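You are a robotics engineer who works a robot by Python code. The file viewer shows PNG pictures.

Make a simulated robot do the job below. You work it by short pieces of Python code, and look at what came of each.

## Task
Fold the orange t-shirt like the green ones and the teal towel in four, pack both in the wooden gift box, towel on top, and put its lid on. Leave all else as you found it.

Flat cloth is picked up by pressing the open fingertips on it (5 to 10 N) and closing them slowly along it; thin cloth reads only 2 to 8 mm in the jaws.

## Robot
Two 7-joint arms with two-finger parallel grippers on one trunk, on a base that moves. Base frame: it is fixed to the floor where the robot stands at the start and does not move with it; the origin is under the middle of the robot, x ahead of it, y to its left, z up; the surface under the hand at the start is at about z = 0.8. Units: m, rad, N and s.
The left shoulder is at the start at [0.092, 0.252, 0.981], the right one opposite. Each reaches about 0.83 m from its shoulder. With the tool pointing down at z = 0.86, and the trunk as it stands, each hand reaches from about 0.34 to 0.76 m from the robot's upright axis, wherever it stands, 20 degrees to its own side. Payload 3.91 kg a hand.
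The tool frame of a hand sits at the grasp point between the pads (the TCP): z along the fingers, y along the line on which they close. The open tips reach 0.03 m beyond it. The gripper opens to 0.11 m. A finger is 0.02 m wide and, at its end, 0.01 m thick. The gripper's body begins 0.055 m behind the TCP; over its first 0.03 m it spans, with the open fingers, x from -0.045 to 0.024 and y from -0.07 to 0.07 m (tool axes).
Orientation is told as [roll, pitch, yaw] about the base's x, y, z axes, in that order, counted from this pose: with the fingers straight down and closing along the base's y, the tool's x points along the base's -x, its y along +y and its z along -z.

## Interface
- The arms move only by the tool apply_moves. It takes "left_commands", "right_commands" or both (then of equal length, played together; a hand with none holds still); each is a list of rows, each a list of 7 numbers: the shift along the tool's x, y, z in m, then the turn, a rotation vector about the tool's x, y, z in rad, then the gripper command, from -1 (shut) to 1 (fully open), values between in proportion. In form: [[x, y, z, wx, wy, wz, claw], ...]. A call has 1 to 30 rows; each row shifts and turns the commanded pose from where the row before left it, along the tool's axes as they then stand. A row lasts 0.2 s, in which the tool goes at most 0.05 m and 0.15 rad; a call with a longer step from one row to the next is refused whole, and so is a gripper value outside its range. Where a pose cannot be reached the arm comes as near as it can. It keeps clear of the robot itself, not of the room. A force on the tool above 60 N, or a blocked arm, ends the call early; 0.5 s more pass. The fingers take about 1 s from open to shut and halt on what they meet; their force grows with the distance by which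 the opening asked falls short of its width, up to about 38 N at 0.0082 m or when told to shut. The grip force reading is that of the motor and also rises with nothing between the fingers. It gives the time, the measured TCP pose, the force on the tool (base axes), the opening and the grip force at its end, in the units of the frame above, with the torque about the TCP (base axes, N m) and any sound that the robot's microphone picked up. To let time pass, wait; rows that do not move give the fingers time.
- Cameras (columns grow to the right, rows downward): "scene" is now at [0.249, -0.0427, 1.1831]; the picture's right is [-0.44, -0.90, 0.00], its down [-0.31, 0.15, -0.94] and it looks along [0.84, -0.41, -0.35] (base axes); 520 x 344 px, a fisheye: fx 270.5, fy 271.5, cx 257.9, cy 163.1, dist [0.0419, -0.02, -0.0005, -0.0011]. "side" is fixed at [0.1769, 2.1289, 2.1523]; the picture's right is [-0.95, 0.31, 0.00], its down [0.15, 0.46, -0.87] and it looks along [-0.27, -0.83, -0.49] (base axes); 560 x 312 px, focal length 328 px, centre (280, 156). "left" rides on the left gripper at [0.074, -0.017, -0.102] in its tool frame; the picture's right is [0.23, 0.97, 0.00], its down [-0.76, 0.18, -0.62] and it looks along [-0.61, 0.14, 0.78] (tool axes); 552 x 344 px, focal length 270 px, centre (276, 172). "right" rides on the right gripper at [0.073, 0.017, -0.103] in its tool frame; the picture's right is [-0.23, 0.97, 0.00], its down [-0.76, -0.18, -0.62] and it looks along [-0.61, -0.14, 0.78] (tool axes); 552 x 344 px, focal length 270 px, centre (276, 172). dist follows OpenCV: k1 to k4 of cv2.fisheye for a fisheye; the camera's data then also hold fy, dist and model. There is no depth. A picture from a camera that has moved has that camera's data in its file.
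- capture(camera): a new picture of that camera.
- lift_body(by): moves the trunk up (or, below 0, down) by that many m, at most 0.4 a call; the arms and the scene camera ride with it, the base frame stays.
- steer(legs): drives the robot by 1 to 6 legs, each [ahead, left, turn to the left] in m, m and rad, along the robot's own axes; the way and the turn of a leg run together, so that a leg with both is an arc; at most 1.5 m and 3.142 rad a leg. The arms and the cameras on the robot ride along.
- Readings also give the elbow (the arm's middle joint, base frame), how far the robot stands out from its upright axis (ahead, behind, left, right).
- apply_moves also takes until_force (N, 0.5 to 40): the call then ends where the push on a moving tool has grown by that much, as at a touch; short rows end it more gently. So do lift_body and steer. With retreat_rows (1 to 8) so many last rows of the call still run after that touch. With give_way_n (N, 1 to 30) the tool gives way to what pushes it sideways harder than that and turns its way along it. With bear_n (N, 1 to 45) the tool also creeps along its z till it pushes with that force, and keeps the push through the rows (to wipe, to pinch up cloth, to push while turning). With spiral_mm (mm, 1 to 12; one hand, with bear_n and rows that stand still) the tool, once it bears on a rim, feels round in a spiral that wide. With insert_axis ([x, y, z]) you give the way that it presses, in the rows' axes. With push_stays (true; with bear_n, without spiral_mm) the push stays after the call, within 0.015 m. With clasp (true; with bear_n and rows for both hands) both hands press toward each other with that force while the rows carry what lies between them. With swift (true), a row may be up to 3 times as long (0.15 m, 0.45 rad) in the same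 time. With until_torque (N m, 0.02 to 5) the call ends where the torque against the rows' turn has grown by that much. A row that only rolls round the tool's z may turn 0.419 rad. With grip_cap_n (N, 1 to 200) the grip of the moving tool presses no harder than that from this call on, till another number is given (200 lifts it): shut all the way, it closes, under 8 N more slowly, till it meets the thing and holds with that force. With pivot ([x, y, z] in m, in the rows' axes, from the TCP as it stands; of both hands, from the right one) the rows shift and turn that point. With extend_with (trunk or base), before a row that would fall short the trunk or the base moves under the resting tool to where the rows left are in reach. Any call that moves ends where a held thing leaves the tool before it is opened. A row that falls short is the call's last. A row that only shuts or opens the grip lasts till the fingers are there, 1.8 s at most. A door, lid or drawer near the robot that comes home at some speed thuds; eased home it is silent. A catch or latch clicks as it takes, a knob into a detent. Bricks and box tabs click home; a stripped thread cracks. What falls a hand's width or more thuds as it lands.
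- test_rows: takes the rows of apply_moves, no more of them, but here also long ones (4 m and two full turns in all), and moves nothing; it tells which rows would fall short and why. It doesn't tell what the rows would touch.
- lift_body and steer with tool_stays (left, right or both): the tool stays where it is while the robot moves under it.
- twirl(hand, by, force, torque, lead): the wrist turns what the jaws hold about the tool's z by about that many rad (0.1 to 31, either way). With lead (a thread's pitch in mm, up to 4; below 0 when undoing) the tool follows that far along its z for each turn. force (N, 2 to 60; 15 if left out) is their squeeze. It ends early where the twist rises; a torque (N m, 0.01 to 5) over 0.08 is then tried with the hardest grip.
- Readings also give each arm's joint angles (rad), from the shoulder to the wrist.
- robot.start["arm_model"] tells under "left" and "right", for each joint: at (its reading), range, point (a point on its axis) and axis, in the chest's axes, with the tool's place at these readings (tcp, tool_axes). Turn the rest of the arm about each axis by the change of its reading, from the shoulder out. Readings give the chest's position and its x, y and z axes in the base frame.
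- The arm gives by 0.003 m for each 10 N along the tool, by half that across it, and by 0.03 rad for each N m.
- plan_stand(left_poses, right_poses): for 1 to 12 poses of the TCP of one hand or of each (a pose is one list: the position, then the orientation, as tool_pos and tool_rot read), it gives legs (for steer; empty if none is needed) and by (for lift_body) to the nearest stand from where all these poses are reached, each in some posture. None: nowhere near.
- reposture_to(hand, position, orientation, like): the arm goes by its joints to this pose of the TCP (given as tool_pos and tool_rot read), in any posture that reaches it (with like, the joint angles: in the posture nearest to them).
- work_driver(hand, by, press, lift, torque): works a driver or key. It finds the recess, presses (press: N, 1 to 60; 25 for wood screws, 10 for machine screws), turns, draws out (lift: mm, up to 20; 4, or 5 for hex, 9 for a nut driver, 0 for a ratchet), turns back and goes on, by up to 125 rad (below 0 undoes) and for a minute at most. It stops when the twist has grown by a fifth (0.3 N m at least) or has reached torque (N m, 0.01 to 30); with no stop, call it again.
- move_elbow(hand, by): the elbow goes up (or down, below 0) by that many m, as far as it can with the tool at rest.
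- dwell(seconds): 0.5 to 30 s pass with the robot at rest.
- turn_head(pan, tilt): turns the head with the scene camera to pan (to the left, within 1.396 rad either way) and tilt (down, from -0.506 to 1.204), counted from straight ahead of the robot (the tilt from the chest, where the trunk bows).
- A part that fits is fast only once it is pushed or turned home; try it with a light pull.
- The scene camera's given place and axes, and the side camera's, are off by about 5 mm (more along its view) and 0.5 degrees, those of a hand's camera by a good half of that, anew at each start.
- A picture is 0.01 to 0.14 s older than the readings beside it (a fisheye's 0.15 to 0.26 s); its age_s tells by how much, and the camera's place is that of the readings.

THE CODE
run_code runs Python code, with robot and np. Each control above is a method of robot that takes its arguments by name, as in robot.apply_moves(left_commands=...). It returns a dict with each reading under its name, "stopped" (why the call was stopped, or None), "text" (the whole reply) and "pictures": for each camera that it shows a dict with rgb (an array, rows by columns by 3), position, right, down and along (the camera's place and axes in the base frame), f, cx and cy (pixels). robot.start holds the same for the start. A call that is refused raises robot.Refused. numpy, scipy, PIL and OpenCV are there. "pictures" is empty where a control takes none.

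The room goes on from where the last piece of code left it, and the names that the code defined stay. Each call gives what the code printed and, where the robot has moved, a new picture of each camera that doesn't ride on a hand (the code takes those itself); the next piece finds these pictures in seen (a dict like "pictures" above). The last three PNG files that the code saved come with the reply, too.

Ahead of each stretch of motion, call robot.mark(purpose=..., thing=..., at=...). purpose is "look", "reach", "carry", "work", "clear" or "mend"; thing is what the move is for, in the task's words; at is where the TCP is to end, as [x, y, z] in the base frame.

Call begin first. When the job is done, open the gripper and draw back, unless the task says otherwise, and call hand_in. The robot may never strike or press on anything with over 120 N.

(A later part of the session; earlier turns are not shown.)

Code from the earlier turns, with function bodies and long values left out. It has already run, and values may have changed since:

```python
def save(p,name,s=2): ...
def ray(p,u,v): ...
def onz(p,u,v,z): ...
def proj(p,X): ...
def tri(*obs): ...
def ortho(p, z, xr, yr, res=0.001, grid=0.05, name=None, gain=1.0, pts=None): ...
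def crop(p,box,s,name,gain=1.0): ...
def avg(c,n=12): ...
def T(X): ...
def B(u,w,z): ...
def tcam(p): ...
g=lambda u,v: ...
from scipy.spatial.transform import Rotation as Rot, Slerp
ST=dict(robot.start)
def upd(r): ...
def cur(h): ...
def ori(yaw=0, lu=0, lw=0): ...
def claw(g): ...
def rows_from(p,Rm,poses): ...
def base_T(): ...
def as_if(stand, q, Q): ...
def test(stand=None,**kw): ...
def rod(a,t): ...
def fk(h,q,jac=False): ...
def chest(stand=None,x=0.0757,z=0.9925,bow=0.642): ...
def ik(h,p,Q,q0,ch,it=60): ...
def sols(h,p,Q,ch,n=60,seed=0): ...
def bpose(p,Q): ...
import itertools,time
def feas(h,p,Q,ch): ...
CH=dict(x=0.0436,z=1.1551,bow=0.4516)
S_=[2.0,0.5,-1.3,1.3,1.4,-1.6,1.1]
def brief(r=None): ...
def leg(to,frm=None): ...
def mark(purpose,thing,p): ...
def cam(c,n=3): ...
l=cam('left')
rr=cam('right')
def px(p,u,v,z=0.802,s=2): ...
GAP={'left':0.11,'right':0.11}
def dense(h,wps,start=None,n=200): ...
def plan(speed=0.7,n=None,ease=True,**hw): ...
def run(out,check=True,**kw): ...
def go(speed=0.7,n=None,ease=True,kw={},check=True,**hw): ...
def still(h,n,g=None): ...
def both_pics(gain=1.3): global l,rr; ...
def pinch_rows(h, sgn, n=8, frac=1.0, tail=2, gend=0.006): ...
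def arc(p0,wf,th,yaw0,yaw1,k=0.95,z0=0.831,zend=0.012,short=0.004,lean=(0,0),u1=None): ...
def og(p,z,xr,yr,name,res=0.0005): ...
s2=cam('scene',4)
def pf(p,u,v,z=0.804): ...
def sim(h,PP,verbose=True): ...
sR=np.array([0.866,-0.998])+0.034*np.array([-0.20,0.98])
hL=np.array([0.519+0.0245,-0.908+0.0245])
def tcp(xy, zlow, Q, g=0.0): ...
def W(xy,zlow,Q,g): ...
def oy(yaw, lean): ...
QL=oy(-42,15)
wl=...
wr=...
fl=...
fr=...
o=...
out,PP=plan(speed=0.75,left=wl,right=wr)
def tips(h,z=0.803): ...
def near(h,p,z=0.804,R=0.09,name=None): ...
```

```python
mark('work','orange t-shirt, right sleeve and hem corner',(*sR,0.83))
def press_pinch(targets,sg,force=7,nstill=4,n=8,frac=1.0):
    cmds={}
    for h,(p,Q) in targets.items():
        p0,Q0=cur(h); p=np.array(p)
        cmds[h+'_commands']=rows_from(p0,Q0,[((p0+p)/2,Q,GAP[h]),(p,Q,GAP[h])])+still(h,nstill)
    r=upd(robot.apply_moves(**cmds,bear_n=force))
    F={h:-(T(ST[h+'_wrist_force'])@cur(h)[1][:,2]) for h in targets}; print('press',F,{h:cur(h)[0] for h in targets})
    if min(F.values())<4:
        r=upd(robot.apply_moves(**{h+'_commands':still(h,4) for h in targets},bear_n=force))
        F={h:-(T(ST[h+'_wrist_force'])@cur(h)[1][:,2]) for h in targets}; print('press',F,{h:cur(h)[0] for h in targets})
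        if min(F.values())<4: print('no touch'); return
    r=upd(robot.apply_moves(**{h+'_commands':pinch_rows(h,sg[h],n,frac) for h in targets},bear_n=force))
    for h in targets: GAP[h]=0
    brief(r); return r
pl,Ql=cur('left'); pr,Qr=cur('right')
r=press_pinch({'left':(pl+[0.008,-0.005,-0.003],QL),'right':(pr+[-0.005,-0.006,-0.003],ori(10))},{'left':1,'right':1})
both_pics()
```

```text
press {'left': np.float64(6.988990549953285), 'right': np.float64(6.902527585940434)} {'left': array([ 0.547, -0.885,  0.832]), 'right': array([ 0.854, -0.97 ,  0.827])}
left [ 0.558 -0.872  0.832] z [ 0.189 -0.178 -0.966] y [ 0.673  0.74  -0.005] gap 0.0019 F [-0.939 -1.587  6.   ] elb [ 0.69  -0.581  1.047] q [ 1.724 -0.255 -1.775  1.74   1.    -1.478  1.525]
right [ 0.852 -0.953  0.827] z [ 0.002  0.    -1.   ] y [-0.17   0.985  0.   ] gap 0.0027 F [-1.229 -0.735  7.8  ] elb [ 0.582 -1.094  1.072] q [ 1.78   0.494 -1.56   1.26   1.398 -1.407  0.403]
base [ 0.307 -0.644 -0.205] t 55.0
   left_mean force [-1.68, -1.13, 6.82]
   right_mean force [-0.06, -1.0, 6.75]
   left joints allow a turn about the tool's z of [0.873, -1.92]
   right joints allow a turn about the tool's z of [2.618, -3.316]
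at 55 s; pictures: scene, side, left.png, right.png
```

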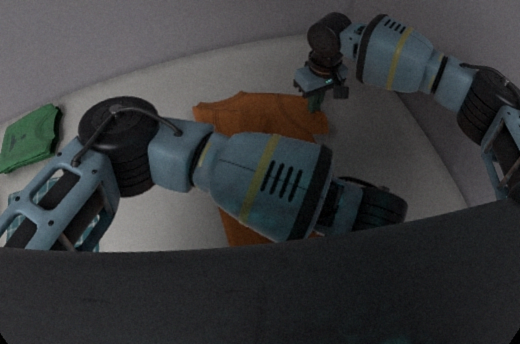

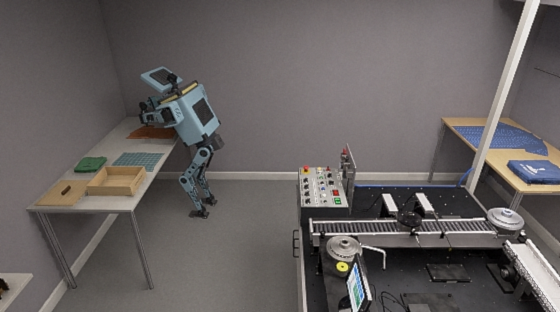

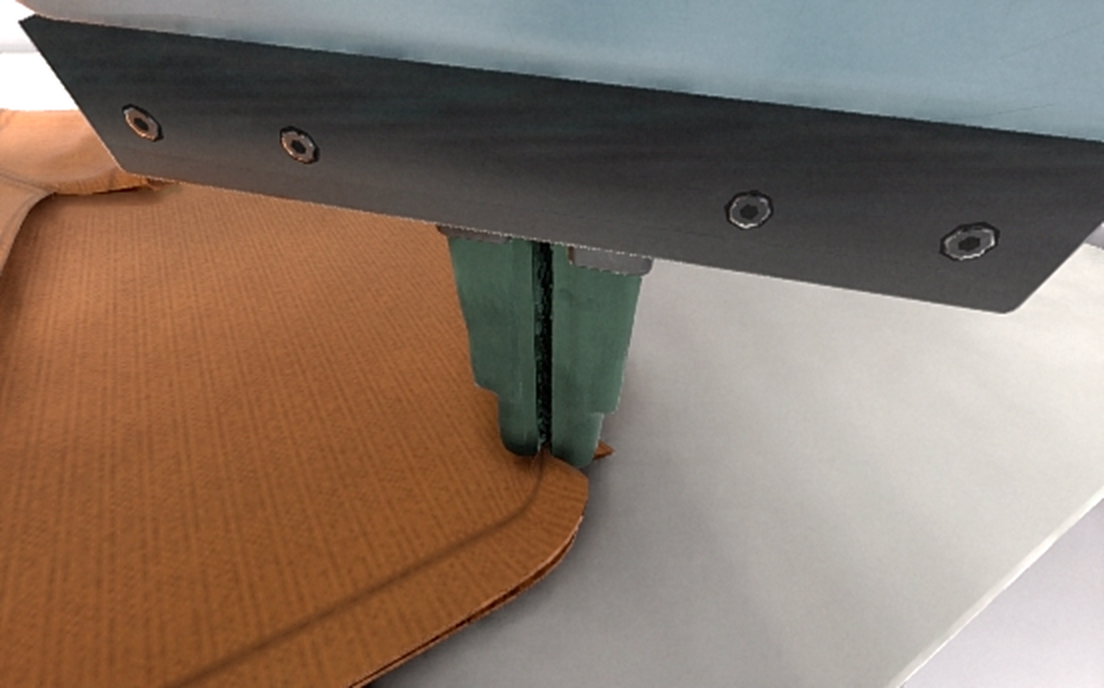

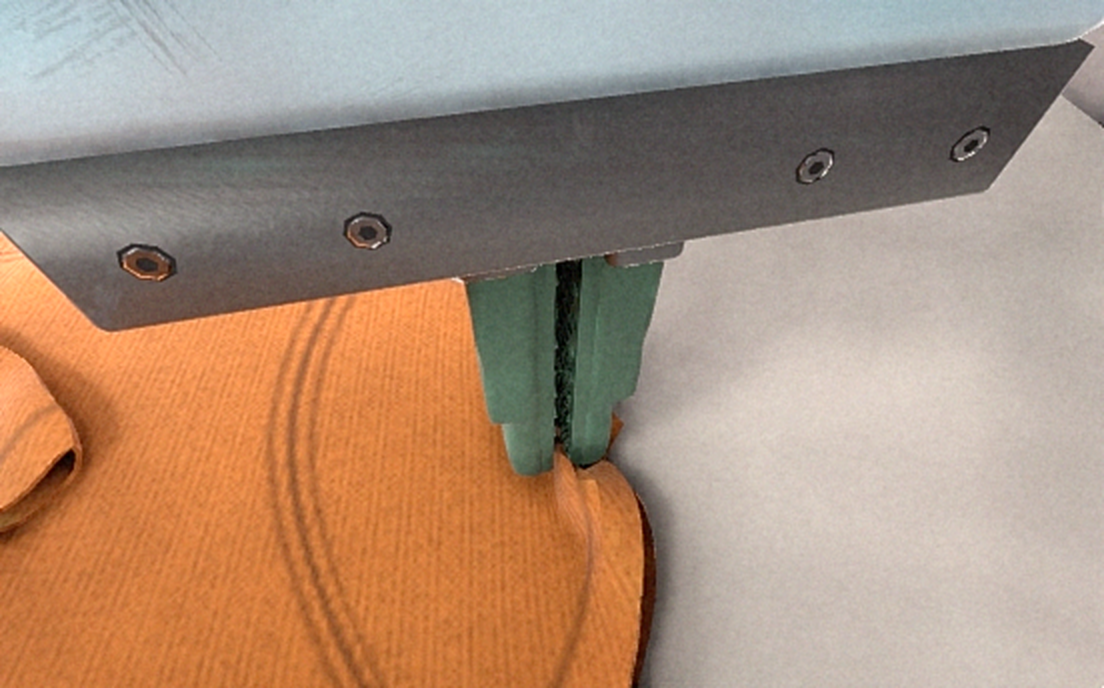

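```python
def tip(h): p,Q=cur(h); return p+0.03*Q[:,2]
def arcw(t0,wf,th,Qf,k=0.85,zend=0.012,short=0.004,u1=None,z0=0.80):
    r=t0[1]-wf; out=[]
    for t in th:
        a=np.radians(t); f=t/180; r2=r-np.sign(r)*short*f
        u=t0[0] if u1 is None else t0[0]+(u1-t0[0])*f*f
        out.append(W((u,wf+r2*np.cos(a)),z0+k*abs(r)*np.sin(a)+zend*min(1,f*2),Qf(f),0))
    return out
th=[15,35,55,75,95,115,135,155,180]
mark('work','orange t-shirt, fold the right side in',(0.852,-0.743,0.846))
aL=arcw(tip('left'),-0.845,th,lambda f:oy(-42+80*f,15*(1-f)),k=0.95,zend=0.012,short=0.0,u1=0.553)
aR=arcw(tip('right'),-0.846,th,lambda f:ori(10-20*f),k=0.85,zend=0.016,short=0.004,z0=0.798)
r=go(speed=0.5,left=aL,right=aR)
both_pics()
s2=cam('scene',4); save(np.clip(s2['rgb']*1.8,0,255).astype(np.uint8),'scene.png',2)
```

```text
left [ 0.555 -0.812  0.839] z [ 0.005  0.004 -1.   ] y [-0.619  0.786 -0.   ] gap 0.0019 F [ 0.761 -0.375  0.3  ] elb [ 0.689 -0.538  0.994] q [ 1.541 -0.119 -1.587  1.822  1.114 -1.731  2.78 ]
right [ 0.851 -0.742  0.841] z [-0.006 -0.001 -1.   ] y [ 0.172  0.985 -0.002] gap 0.0027 F [-0.35   0.409  0.6  ] elb [ 0.636 -0.96   1.068] q [ 1.784  0.061 -1.559  1.147  1.358 -1.475  1.063]
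base [ 0.307 -0.644 -0.205] t 60.4
   left joints allow a turn about the tool's z of [5.934, -0.349]
   right joints allow a turn about the tool's z of [1.92, -4.014]
at 60 s; pictures: scene, side, left.png, right.png, scene.png
```

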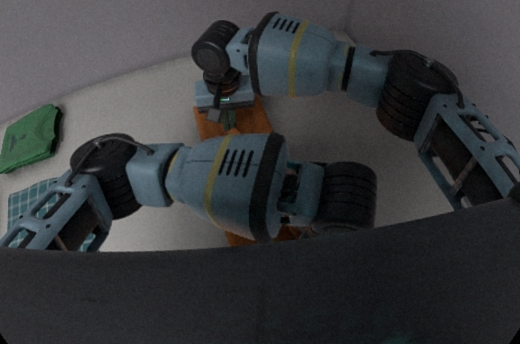

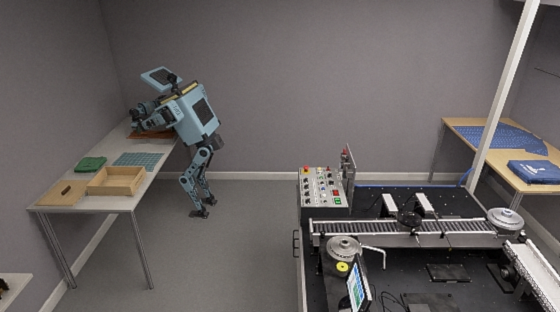

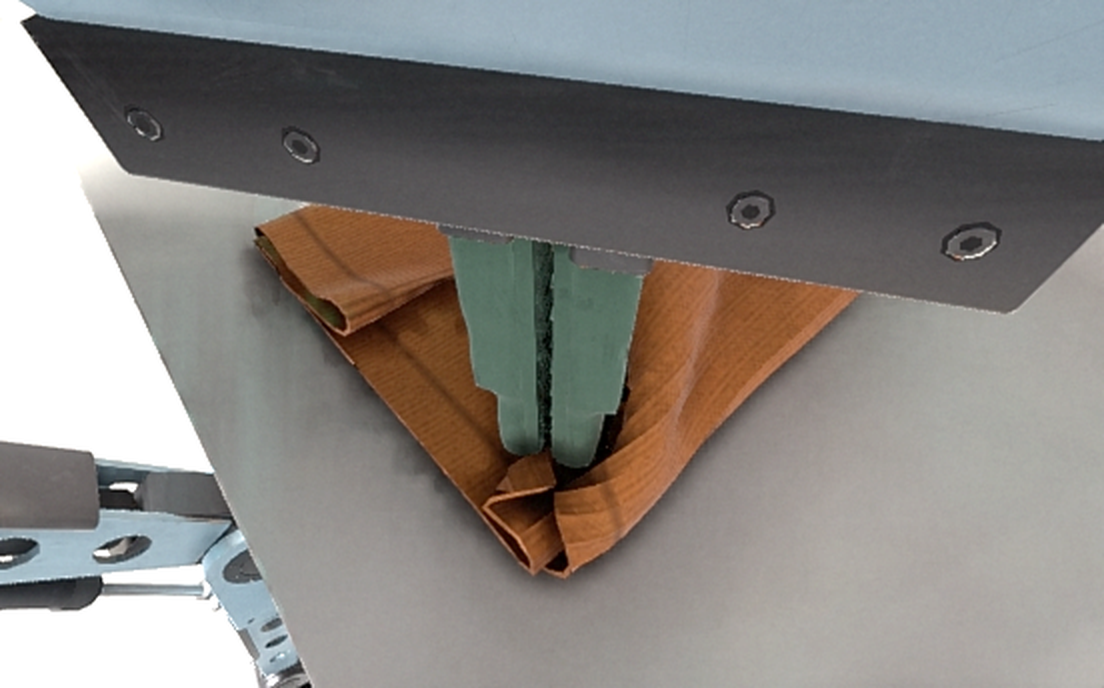

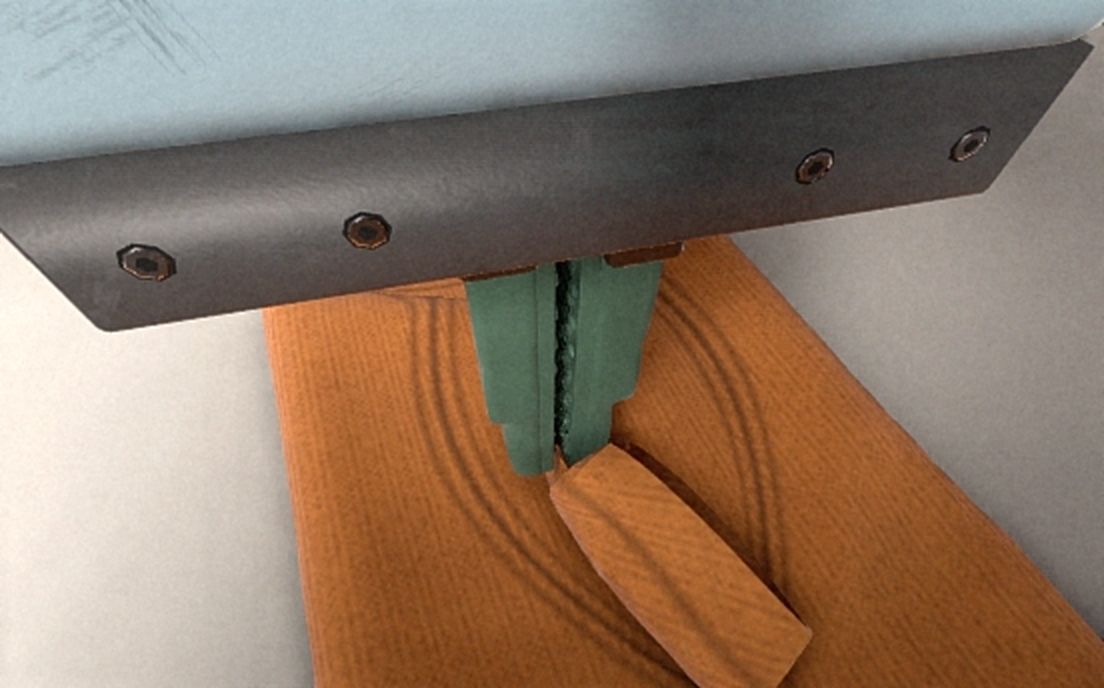

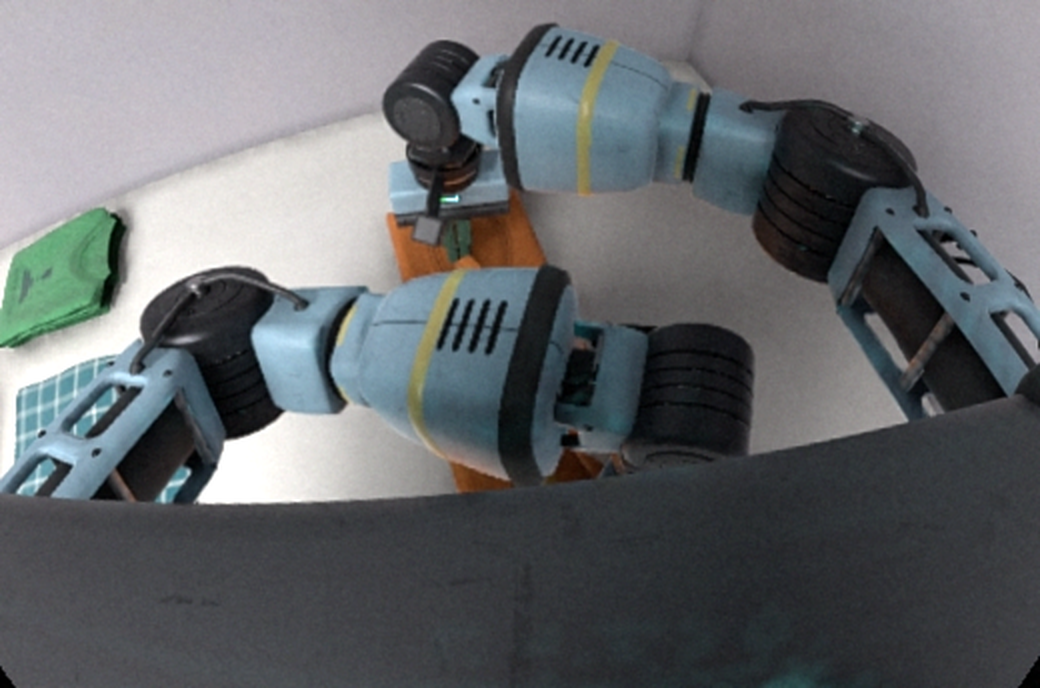

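```python
near('left',l,0.81,0.11); near('right',rr,0.812,0.12)
crop(l,(230,30,340,150),8,'g.png',2.2)
```

```text
at 60 s; pictures: left.png, right.png, g.png
```

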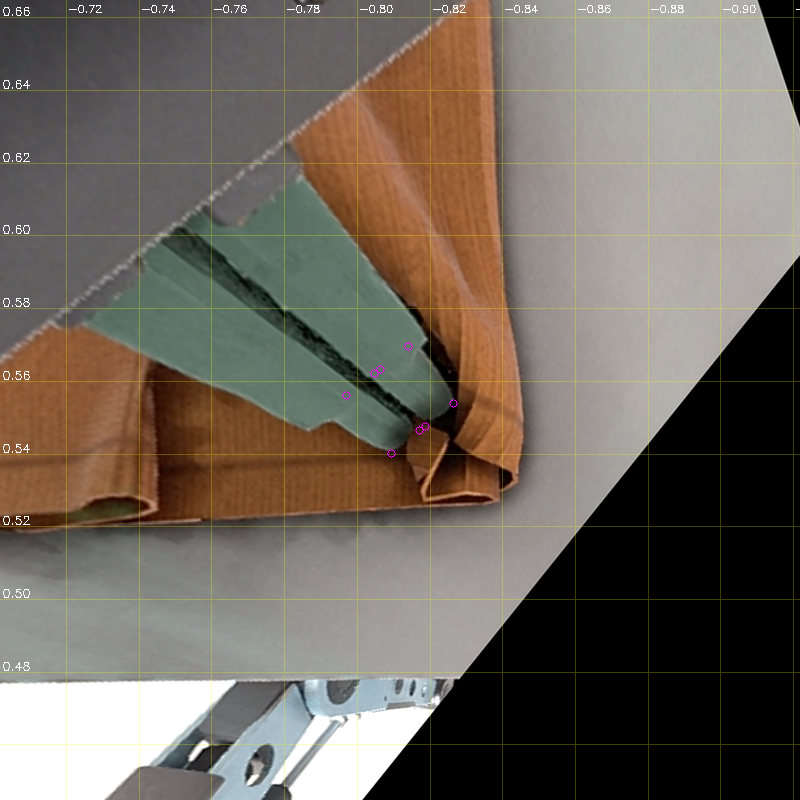

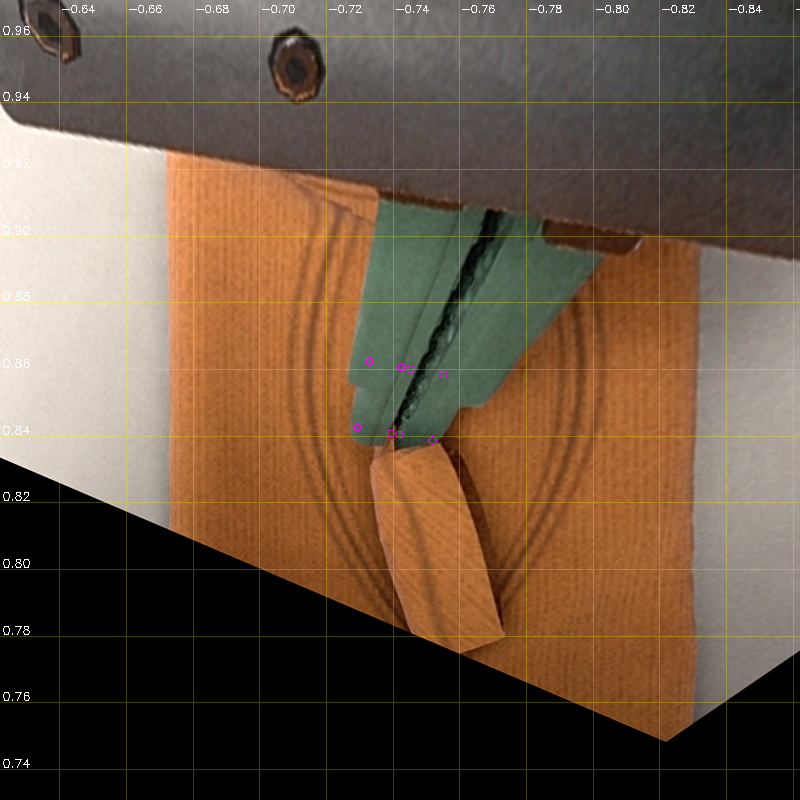

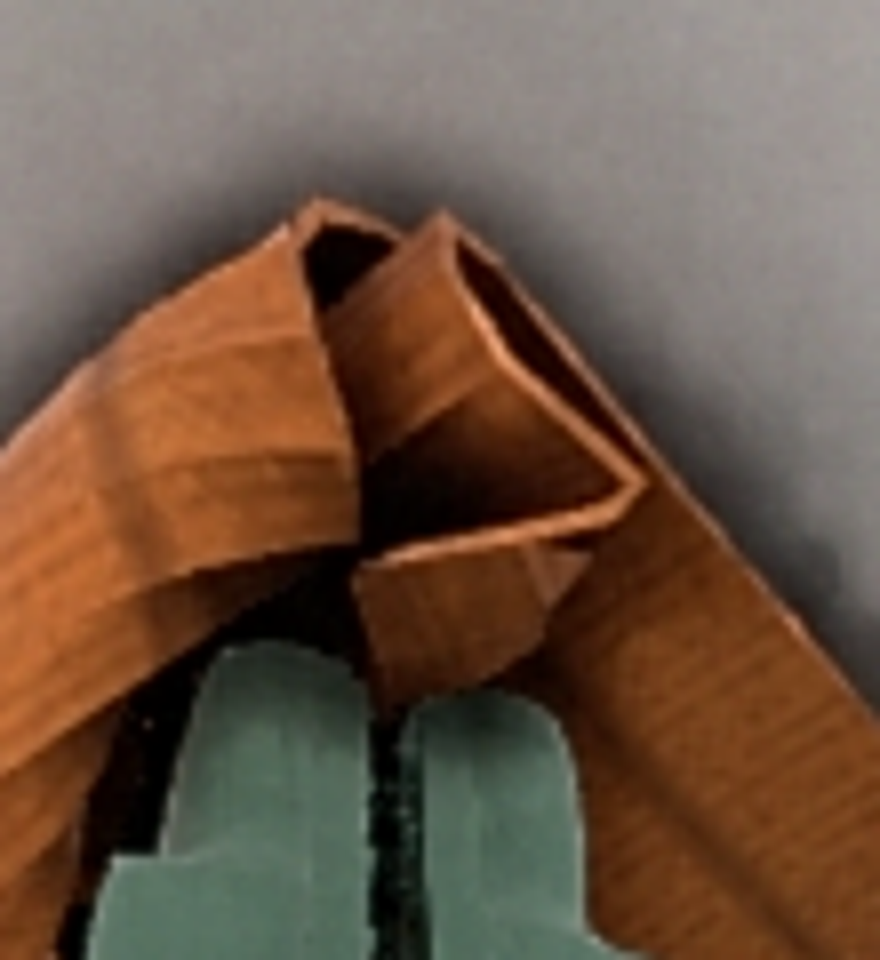

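```python
mark('clear','orange t-shirt',(0.84,-0.68,0.90))
pl,Ql=cur('left'); pr,Qr=cur('right')
r=go(n=16,ease=False,left=[(pl+Ql[:,1]*0.009,ori(38),0.02),((0.532,-0.778,0.839),ori(38),0.02),((0.514,-0.752,0.839),ori(36),0.02),((0.54,-0.73,0.90),ori(25),0.025)],
 right=[(pr+Qr[:,1]*0.009+[0,0,0.002],ori(-10),0.02),((0.838,-0.70,0.843),ori(-5),0.02),((0.832,-0.668,0.841),ori(0),0.02),((0.84,-0.70,0.91),ori(5),0.025)])
both_pics()
s2=cam('scene',4); save(np.clip(s2['rgb']*1.8,0,255).astype(np.uint8),'scene.png',2)
```

```text
left [ 0.54 -0.73  0.9 ] z [ 0.001 -0.002 -1.   ] y [-0.424  0.906 -0.002] gap 0.0259 F [ 0.288 -0.536  0.   ] elb [ 0.726 -0.489  1.04 ] q [ 1.693  0.045 -1.553  2.192  1.3   -1.761  2.761]
right [ 0.84  -0.7    0.909] z [ 0.005 -0.002 -1.   ] y [-0.086  0.996 -0.002] gap 0.0257 F [ 0.252  0.191 -0.1  ] elb [ 0.647 -0.941  1.106] q [ 1.894 -0.002 -1.531  1.199  1.433 -1.56   0.908]
base [ 0.307 -0.644 -0.205] t 64.3
   left joints allow a turn about the tool's z of [5.76, -0.349]
   right joints allow a turn about the tool's z of [2.094, -3.84]
at 64 s; pictures: scene, side, left.png, right.png, scene.png
```

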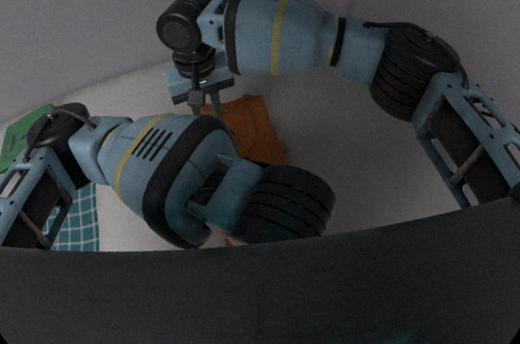

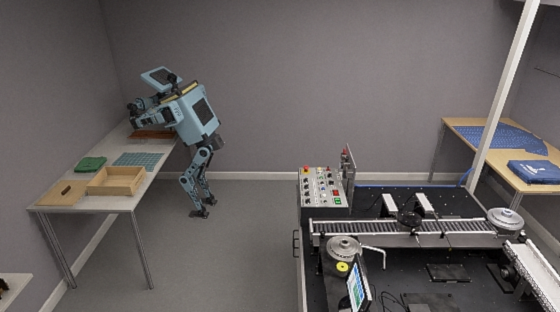

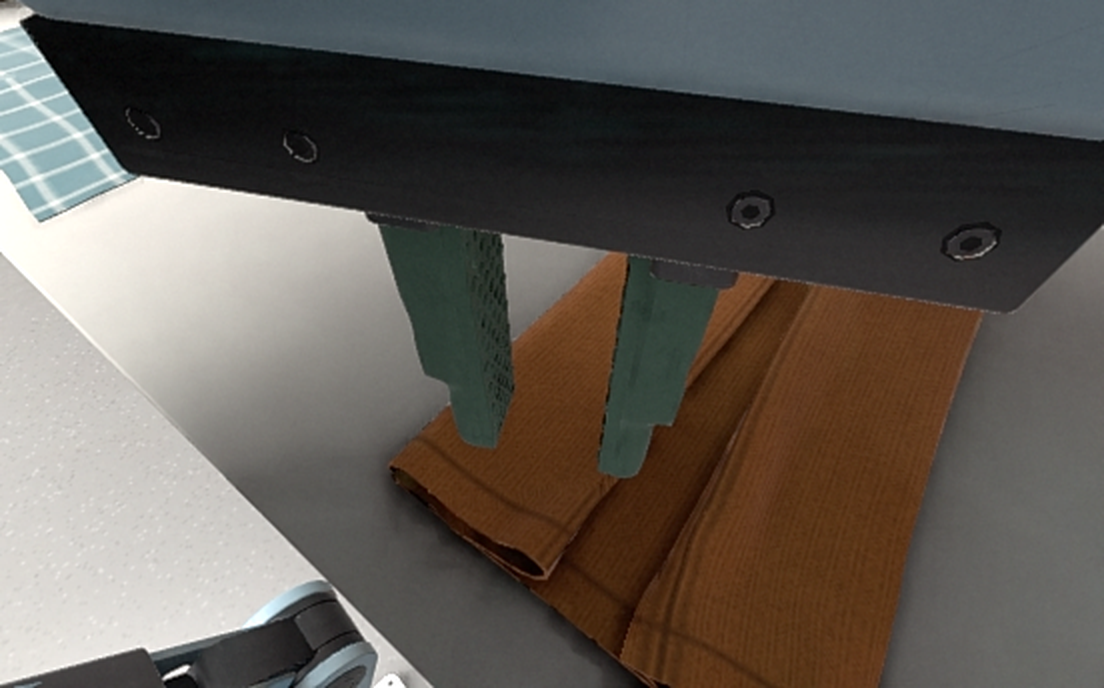

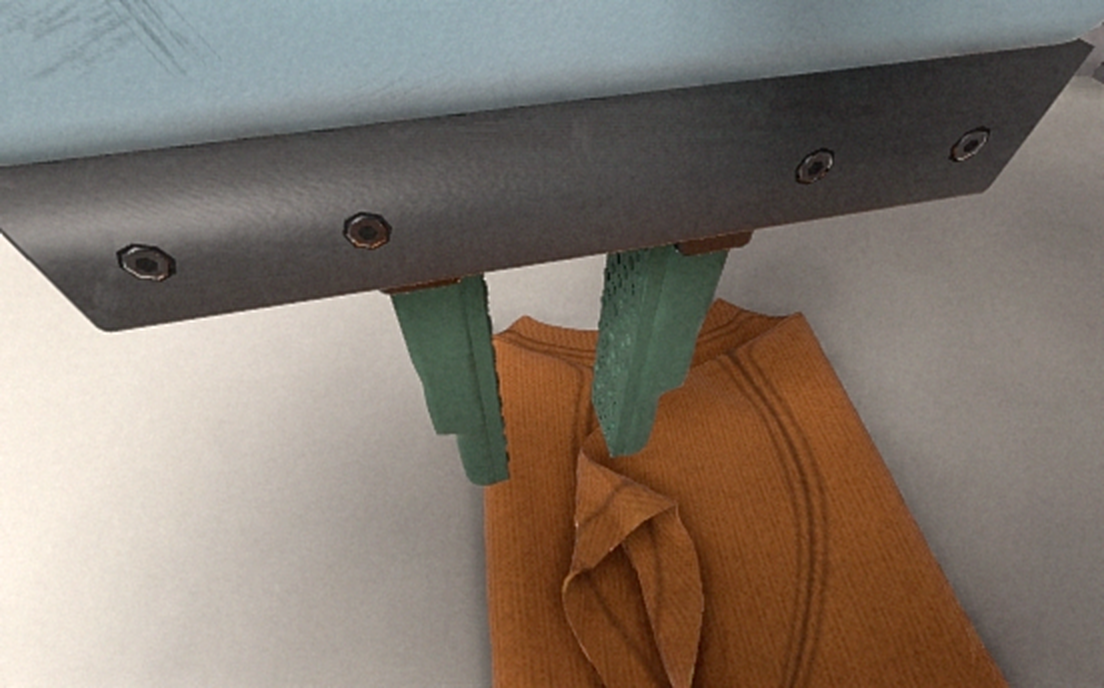

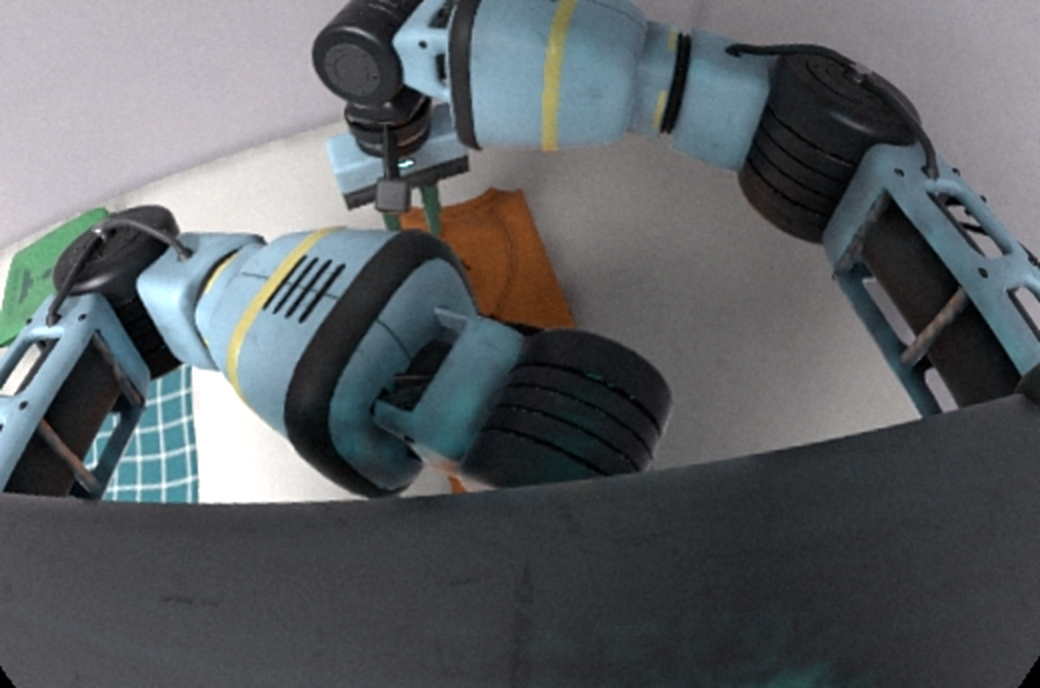

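```python
og(rr,0.812,(0.75,1.0),(-0.88,-0.62),'right.png',0.0003); og(l,0.808,(0.48,0.73),(-0.88,-0.62),'left.png',0.0003)
```

```text
at 64 s; pictures: right.png, left.png
```

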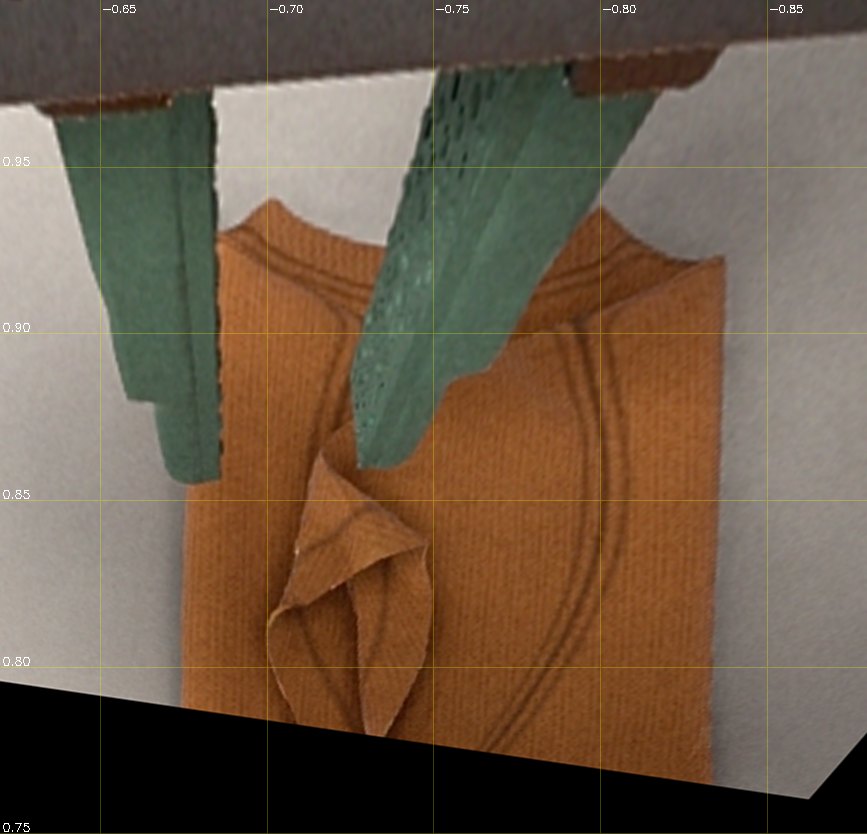

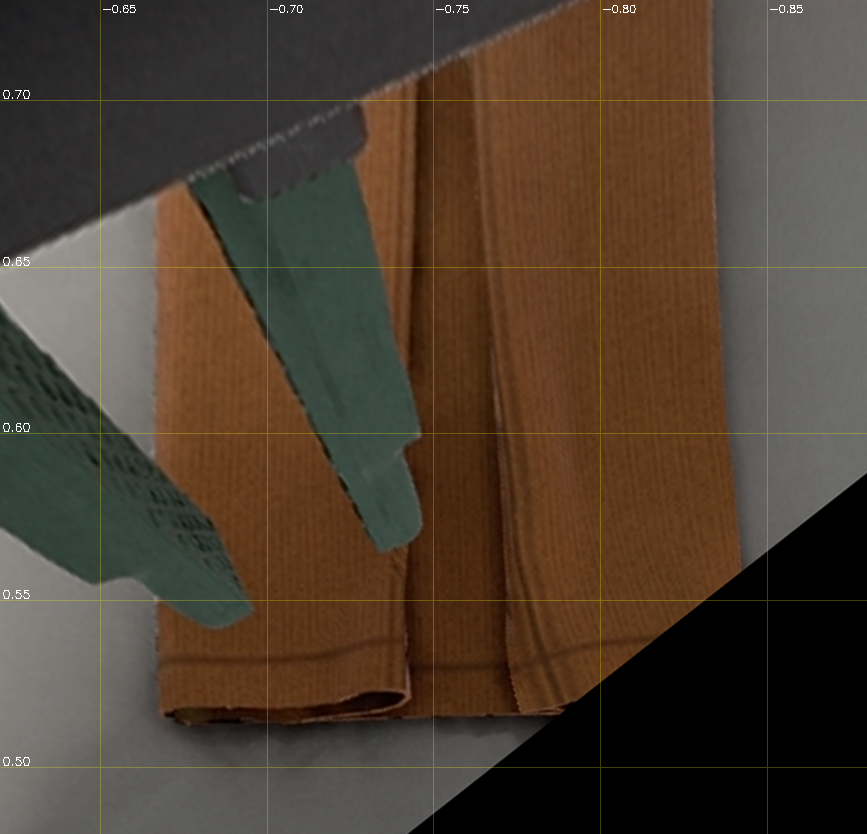

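```python
def worst(h,seq,ch,q=None):
    q=np.array(S_ if q is None else q); o=[]
    for p,Q,*_ in seq:
        q,e,pts=ik(h,p,Q,q,ch,100)
        S,E,Wr=pts[1],pts[3],pts[5]; a=(Wr-S)/np.linalg.norm(Wr-S); c=S+a*((E-S)@a); rad=np.linalg.norm(E-c)
        o.append((e,E[1],c[1]-rad*np.sqrt(1-a[1]**2),E[2],q[1],q[3],q[6]))
    return np.array(o)
def hemseq(sg,w,ln=7,l0=0,l1=-8):
    return [W((0.533,w),0.8,ori(-90*sg,l0,ln*sg),0.04),W((0.6,w),0.91,ori(-90*sg,0,ln*sg),0),W((0.74,w),0.96,ori(-90*sg,0,ln*sg),0),W((0.92,w),0.82,ori(-90*sg,0,ln*sg),0),W((0.965,w),0.82,ori(-90*sg,l1,ln*sg),0)]
print(worst('left',hemseq(1,-0.688),chest())); print(worst('right',hemseq(-1,-0.822),chest()))
res=[]
for st in itertools.product([0.25,0.28,0.31,0.34],[-0.59,-0.62,-0.65,-0.68],[0,-0.1,-0.2,-0.3]):
    ch=chest(st,**CH); a=worst('left',hemseq(1,-0.688),ch); b=worst('right',hemseq(-1,-0.822),ch)
    res.append((max(a[:,0].max(),b[:,0].max()),b[:,2].min(),max(a[:,5].max(),b[:,5].max()),min(a[:,5].min(),b[:,5].min()),st))
for r in sorted(res,key=lambda r:r[0]+max(0,-1.10-r[1]))[:10]: print(np.array(r[:4]),r[4:])
```

```text
[[ 0.    -0.419 -0.717  1.009  0.251  2.349  0.749]
 [ 0.    -0.393 -0.722  1.088  0.343  2.327  0.595]
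 [ 0.    -0.357 -0.744  1.126  0.453  1.955  0.125]
 [ 0.    -0.409 -0.675  1.067  0.293  1.149 -0.522]
 [ 0.    -0.42  -0.664  1.072  0.262  1.058 -0.561]]
[[ 0.007 -1.153 -1.154  1.026  0.755  2.483 -0.037]
 [ 0.    -1.149 -1.152  1.096  0.713  2.399 -0.107]
 [ 0.    -1.108 -1.111  1.129  0.541  1.873 -0.447]
 [ 0.    -0.966 -0.968  1.076  0.077  0.774 -1.095]
 [ 0.    -0.939 -0.939  1.079 -0.008  0.593 -1.189]]
[ 0.005 -1.139  2.464  0.187] ((0.31, -0.59, -0.3),)
[ 0.009 -1.138  2.452  0.187] ((0.28, -0.59, -0.2),)
[ 0.014 -1.14   2.483  0.187] ((0.28, -0.59, -0.1),)
[ 0.006 -1.149  2.459  0.187] ((0.31, -0.62, -0.3),)
[ 0.015 -1.141  2.483  0.681] ((0.31, -0.59, -0.2),)
[ 0.009 -1.148  2.446  0.187] ((0.28, -0.62, -0.2),)
[ 0.    -1.157  2.478  0.524] ((0.28, -0.68, -0.1),)
[ 0.001 -1.157  2.483  0.588] ((0.31, -0.68, -0.2),)
[ 0.018 -1.141  2.483  0.729] ((0.34, -0.59, -0.3),)
[ 0.01  -1.148  2.483  0.188] ((0.28, -0.62, -0.1),)
at 64 s; pictures: none, as the robot has not moved
```

```python
mark('mend','orange t-shirt, turned-back right cuff',(0.832,-0.682,0.841))
QhL=ori(-90,0,6); QhR=ori(90,0,-6)
r=go(speed=0.75,left=[((0.555,-0.69,0.90),ori(-30,0,3),0.03),W((0.552,-0.675),0.86,QhL,0.04)],
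 right=[((0.826,-0.76,0.885),ori(55),0.024),((0.824,-0.772,0.843),ori(90),0.022)])
if r: r=go(n=12,ease=False,right=[((0.827,-0.725,0.8415),ori(90),0.022),((0.833,-0.684,0.840),ori(90),0.022),((0.82,-0.70,0.905),ori(90),0.022)])
both_pics()
s2=cam('scene',4); save(np.clip(s2['rgb']*1.8,0,255).astype(np.uint8),'scene.png',2)
```

```text
left [ 0.552 -0.672  0.89 ] z [-0.005 -0.101 -0.995] y [ 1.    -0.003 -0.005] gap 0.0408 F [ 0.159 -0.157  0.2  ] elb [ 0.749 -0.415  1.091] q [ 1.868  0.278 -1.723  2.414  1.258 -1.478  0.785]
right [ 0.824 -0.772  0.843] z [-0.002  0.002 -1.   ] y [-1.    -0.001  0.002] gap 0.0227 F [0.346 0.224 0.   ] elb [ 0.628 -1.005  1.081] q [ 1.829  0.199 -1.637  1.354  1.41  -1.428 -0.606]
base [ 0.307 -0.644 -0.205] t 69.4
   left joints allow a turn about the tool's z of [4.014, -2.443]
   right joints allow a turn about the tool's z of [3.665, -2.269]
left [ 0.552 -0.672  0.89 ] z [-0.005 -0.101 -0.995] y [ 1.    -0.003 -0.005] gap 0.0408 F [0.095 0.032 0.3  ] elb [ 0.75  -0.415  1.092] q [ 1.866  0.279 -1.723  2.414  1.258 -1.478  0.785]
right [ 0.82  -0.7    0.905] z [ 0.003  0.    -1.   ] y [-1.    -0.001 -0.003] gap 0.0227 F [ 0.189  0.064 -0.2  ] elb [ 0.645 -0.954  1.108] q [ 1.902  0.038 -1.566  1.309  1.454 -1.539 -0.506]
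base [ 0.307 -0.644 -0.205] t 72.3
   right joints allow a turn about the tool's z of [3.491, -2.443]
at 72 s; pictures: scene, side, left.png, right.png, scene.png
```

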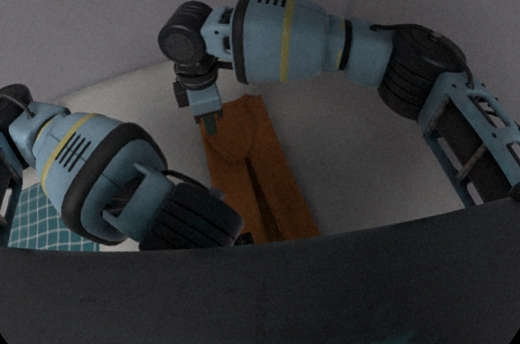

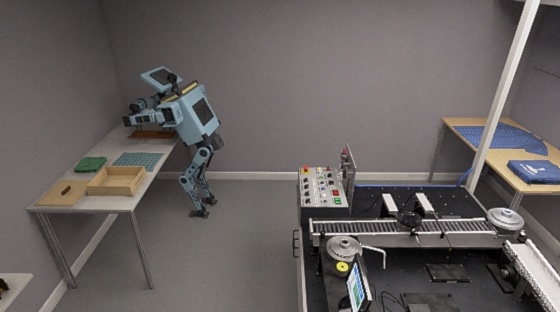

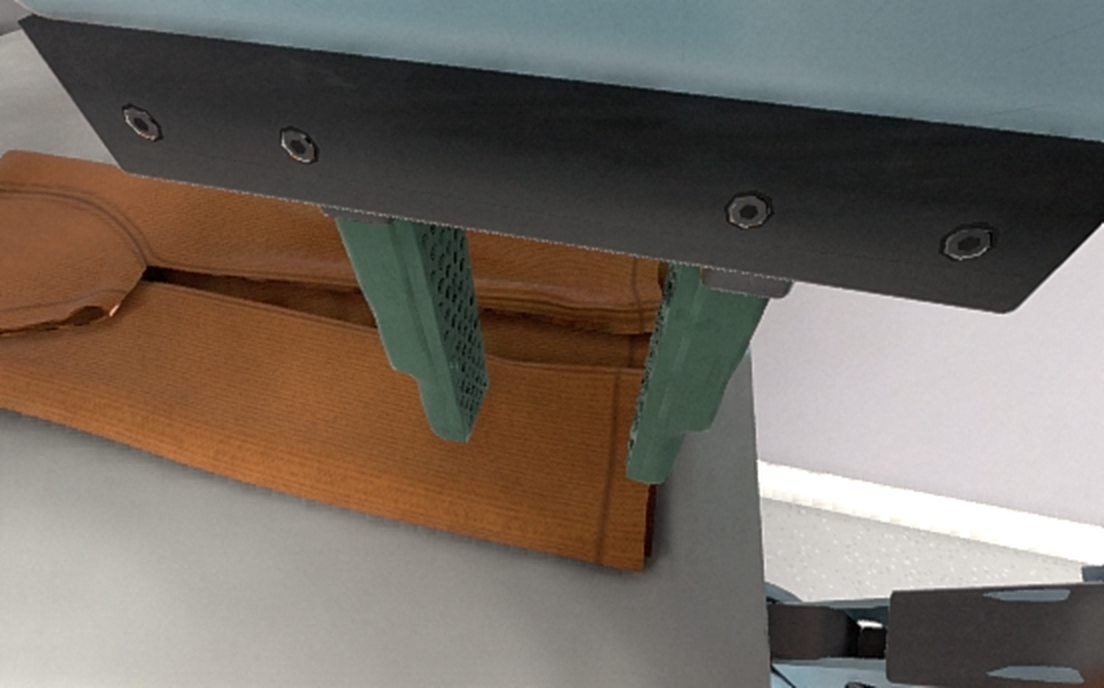

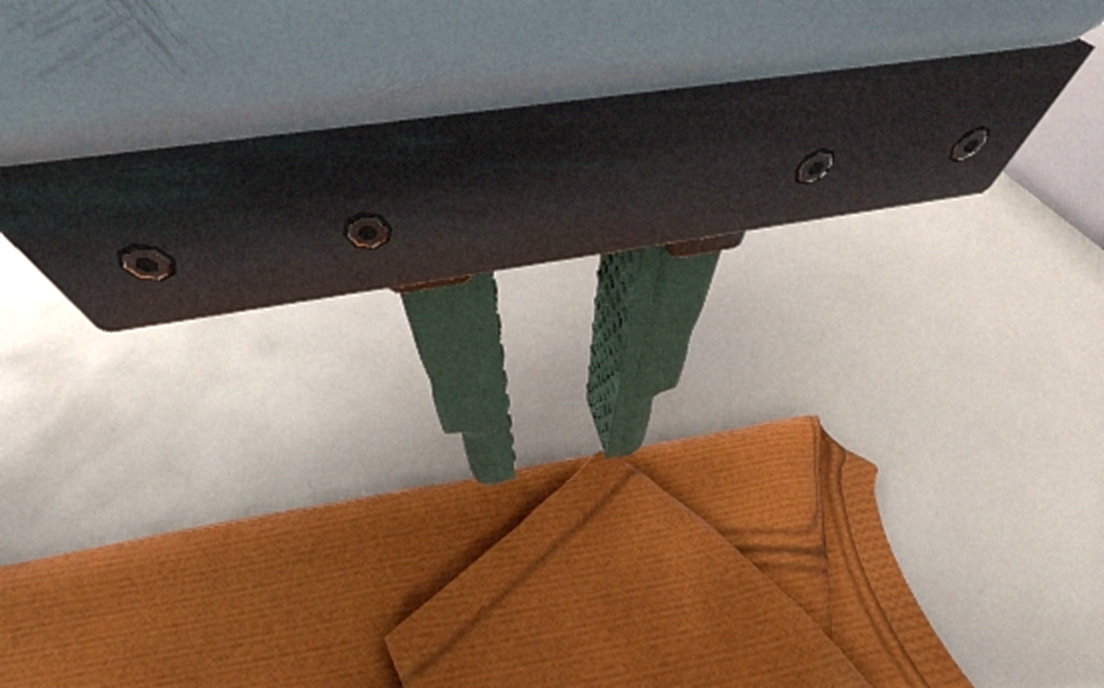

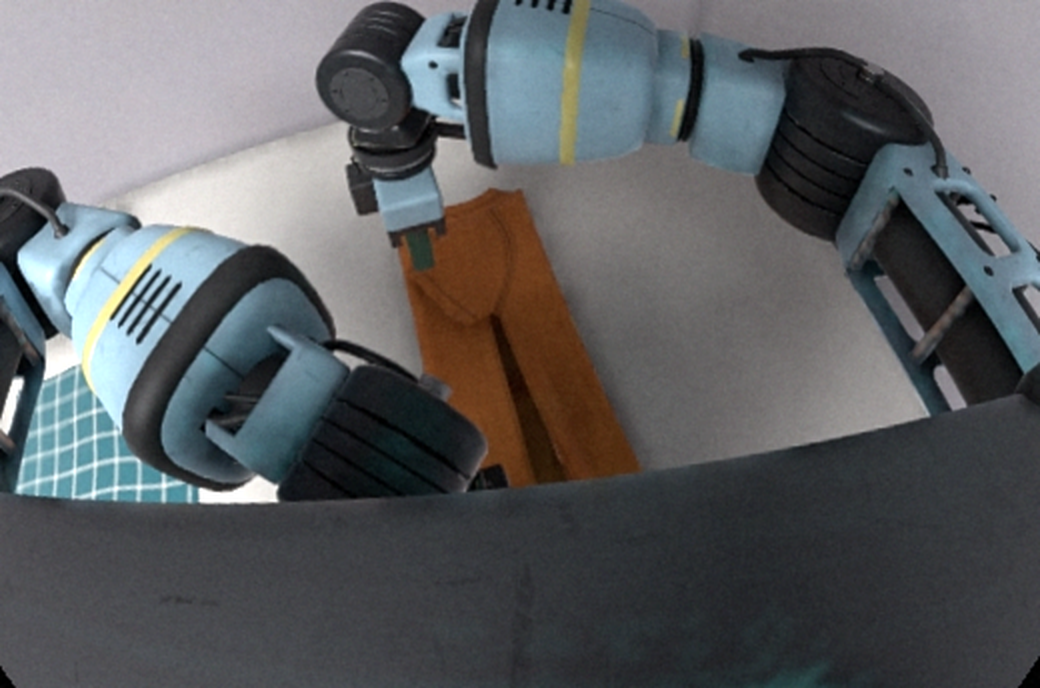

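```python
og(s2,0.807,(0.5,1.05),(-1.0,-0.55),'scene.png',0.0006)
print('left hem',pf(l,645,570,.808),pf(l,652,555,.802),pf(l,640,368,.808),'edge',pf(l,0,405,.806))
print('collar',pf(rr,817,416,.806),pf(rr,878,467,.804))
def swivel_to(h,p,Q,q,ch,zel):
    q=np.array(q,float)
    for _ in range(200):
        q,e,pts=ik(h,p,Q,q,ch)
        if abs(pts[3][2]-zel)<0.003: break
        J=fk(h,q,True)[3]; nv=np.linalg.svd(J)[2][-1]
        z1=(ch[1]@fk(h,q+nv*0.01)[2][3]+ch[0])[2]
        if (z1-pts[3][2])*(zel-pts[3][2])<0: nv=-nv
        q=q+nv*0.015
    return q,e,pts
pR=tcp((0.552,-0.822),0.86,QhR,0.04); ch=chest(); q0=np.array(ST['right_joint angles'])
for zel in(1.2,1.24,1.28):
    q,e,pts=swivel_to('right',pR,QhR,q0,ch,zel); print(zel,q,e,pts[3])
    path=[fk('right',q0+(q-q0)*t) for t in np.linspace(0,1,9)]
    print('  elbow w',np.array([(ch[1]@a[2][3]+ch[0])[1] for a in path])); print('  tcp',np.array([(ch[1]@a[0]+ch[0]) for a in path]).T)
    print(worst('right',hemseq(-1,-0.822),ch,q))
```

```text
left hem [ 0.517 -0.663  0.808] [ 0.514 -0.672  0.802] [ 0.528 -0.751  0.808] edge [ 0.777 -0.669  0.806]
collar [ 0.941 -0.682  0.806] [ 0.954 -0.709  0.804]
1.2 [ 2.255  0.602 -2.095  2.483  1.387 -1.08   0.087] 0.01110159106683589 [ 0.561 -1.125  1.199]
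  elbow w [-0.954 -0.978 -1.001 -1.024 -1.046 -1.067 -1.087 -1.107 -1.125]
  tcp [[ 0.819  0.806  0.786  0.762  0.732  0.696  0.656  0.61   0.561]
 [-0.7   -0.714 -0.729 -0.745 -0.762 -0.779 -0.795 -0.81  -0.823]
 [ 0.904  0.904  0.902  0.898  0.893  0.889  0.886  0.885  0.888]]
[[ 0.007 -1.124 -1.154  1.15   0.586  2.483  0.204]
 [ 0.    -1.13  -1.152  1.243  0.632  2.399 -0.101]
 [ 0.    -1.094 -1.111  1.256  0.498  1.873 -0.534]
 [ 0.    -0.961 -0.968  1.123  0.05   0.774 -1.122]
 [ 0.    -0.935 -0.94   1.112 -0.027  0.593 -1.204]]
1.24 [ 2.39   0.525 -2.229  2.483  1.406 -0.936  0.117] 0.011101521559144406 [ 0.567 -1.106  1.238]
  elbow w [-0.954 -0.975 -0.995 -1.015 -1.034 -1.053 -1.071 -1.089 -1.106]
  tcp [[ 0.819  0.807  0.789  0.765  0.735  0.7    0.659  0.612  0.561]
 [-0.7   -0.71  -0.722 -0.737 -0.753 -0.772 -0.79  -0.808 -0.823]
 [ 0.904  0.906  0.905  0.901  0.896  0.891  0.887  0.886  0.888]]
[[ 0.007 -1.103 -1.154  1.184  0.499  2.483  0.284]
 [ 0.    -1.108 -1.152  1.287  0.551  2.399 -0.119]
 [ 0.    -1.079 -1.111  1.287  0.447  1.873 -0.587]
 [ 0.    -0.956 -0.968  1.133  0.031  0.774 -1.145]
 [ 0.    -0.932 -0.94   1.119 -0.042  0.593 -1.221]]
1.28 [ 2.521  0.422 -2.359  2.483  1.424 -0.772  0.151] 0.011101509646074766 [ 0.571 -1.076  1.278]
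  elbow w [-0.954 -0.971 -0.987 -1.003 -1.018 -1.034 -1.048 -1.063 -1.076]
  tcp [[ 0.819  0.808  0.791  0.767  0.738  0.702  0.66   0.613  0.561]
 [-0.7   -0.704 -0.711 -0.724 -0.74  -0.76  -0.782 -0.804 -0.823]
 [ 0.904  0.909  0.908  0.904  0.898  0.892  0.887  0.885  0.888]]
[[ 0.007 -1.074 -1.154  1.218  0.393  2.483  0.383]
 [ 0.    -1.071 -1.152  1.334  0.427  2.399 -0.167]
 [ 0.    -1.059 -1.111  1.315  0.383  1.873 -0.656]
 [ 0.    -0.95  -0.968  1.143  0.007  0.774 -1.172]
 [ 0.    -0.928 -0.94   1.126 -0.059  0.593 -1.242]]
at 72 s; pictures: scene.png
```

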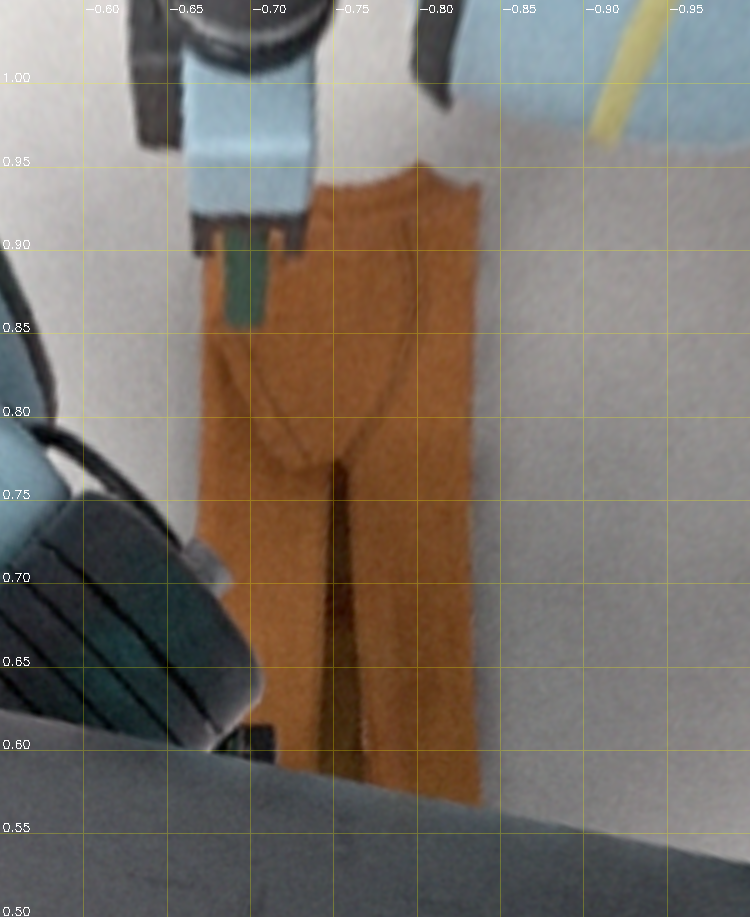

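```python
pR=tcp((0.575,-0.822),0.85,QhR,0.04)
q,e,pts=swivel_to('right',pR,QhR,q0,ch,1.275); print(q,e,pts[3])
bp=bpose(pR,QhR)
mark('reach','orange t-shirt, hem corners',(0.545,-0.822,0.84))
try:
    r=upd(robot.reposture_to(hand='right',position=bp[:3],orientation=bp[3:],like=[float(x) for x in q])); brief(r); print(ST['stands out'])
except robot.Refused as ex: print('refused',ex)
both_pics()
og(rr,0.808,(0.47,0.72),(-0.88,-0.62),'right.png',0.0003)
```

```text
[ 2.507  0.421 -2.377  2.444  1.4   -0.757  0.132] 2.678361743015773e-06 [ 0.573 -1.077  1.273]
left [ 0.552 -0.672  0.891] z [-0.005 -0.101 -0.995] y [ 1.    -0.003 -0.005] gap 0.0408 F [ 0.066 -0.506 -0.1  ] elb [ 0.75  -0.415  1.092] q [ 1.868  0.278 -1.723  2.414  1.258 -1.478  0.785]
right [ 0.575 -0.825  0.881] z [ 0.002  0.106 -0.994] y [-1.     0.004 -0.002] gap 0.0227 F [0.316 0.002 0.   ] elb [ 0.572 -1.084  1.264] q [ 2.477  0.45  -2.347  2.447  1.391 -0.798  0.129]
base [ 0.307 -0.644 -0.205] t 75.1
[0.46, 0.29, 0.38, 0.45]
at 75 s; pictures: scene, side, left.png, right.png
```

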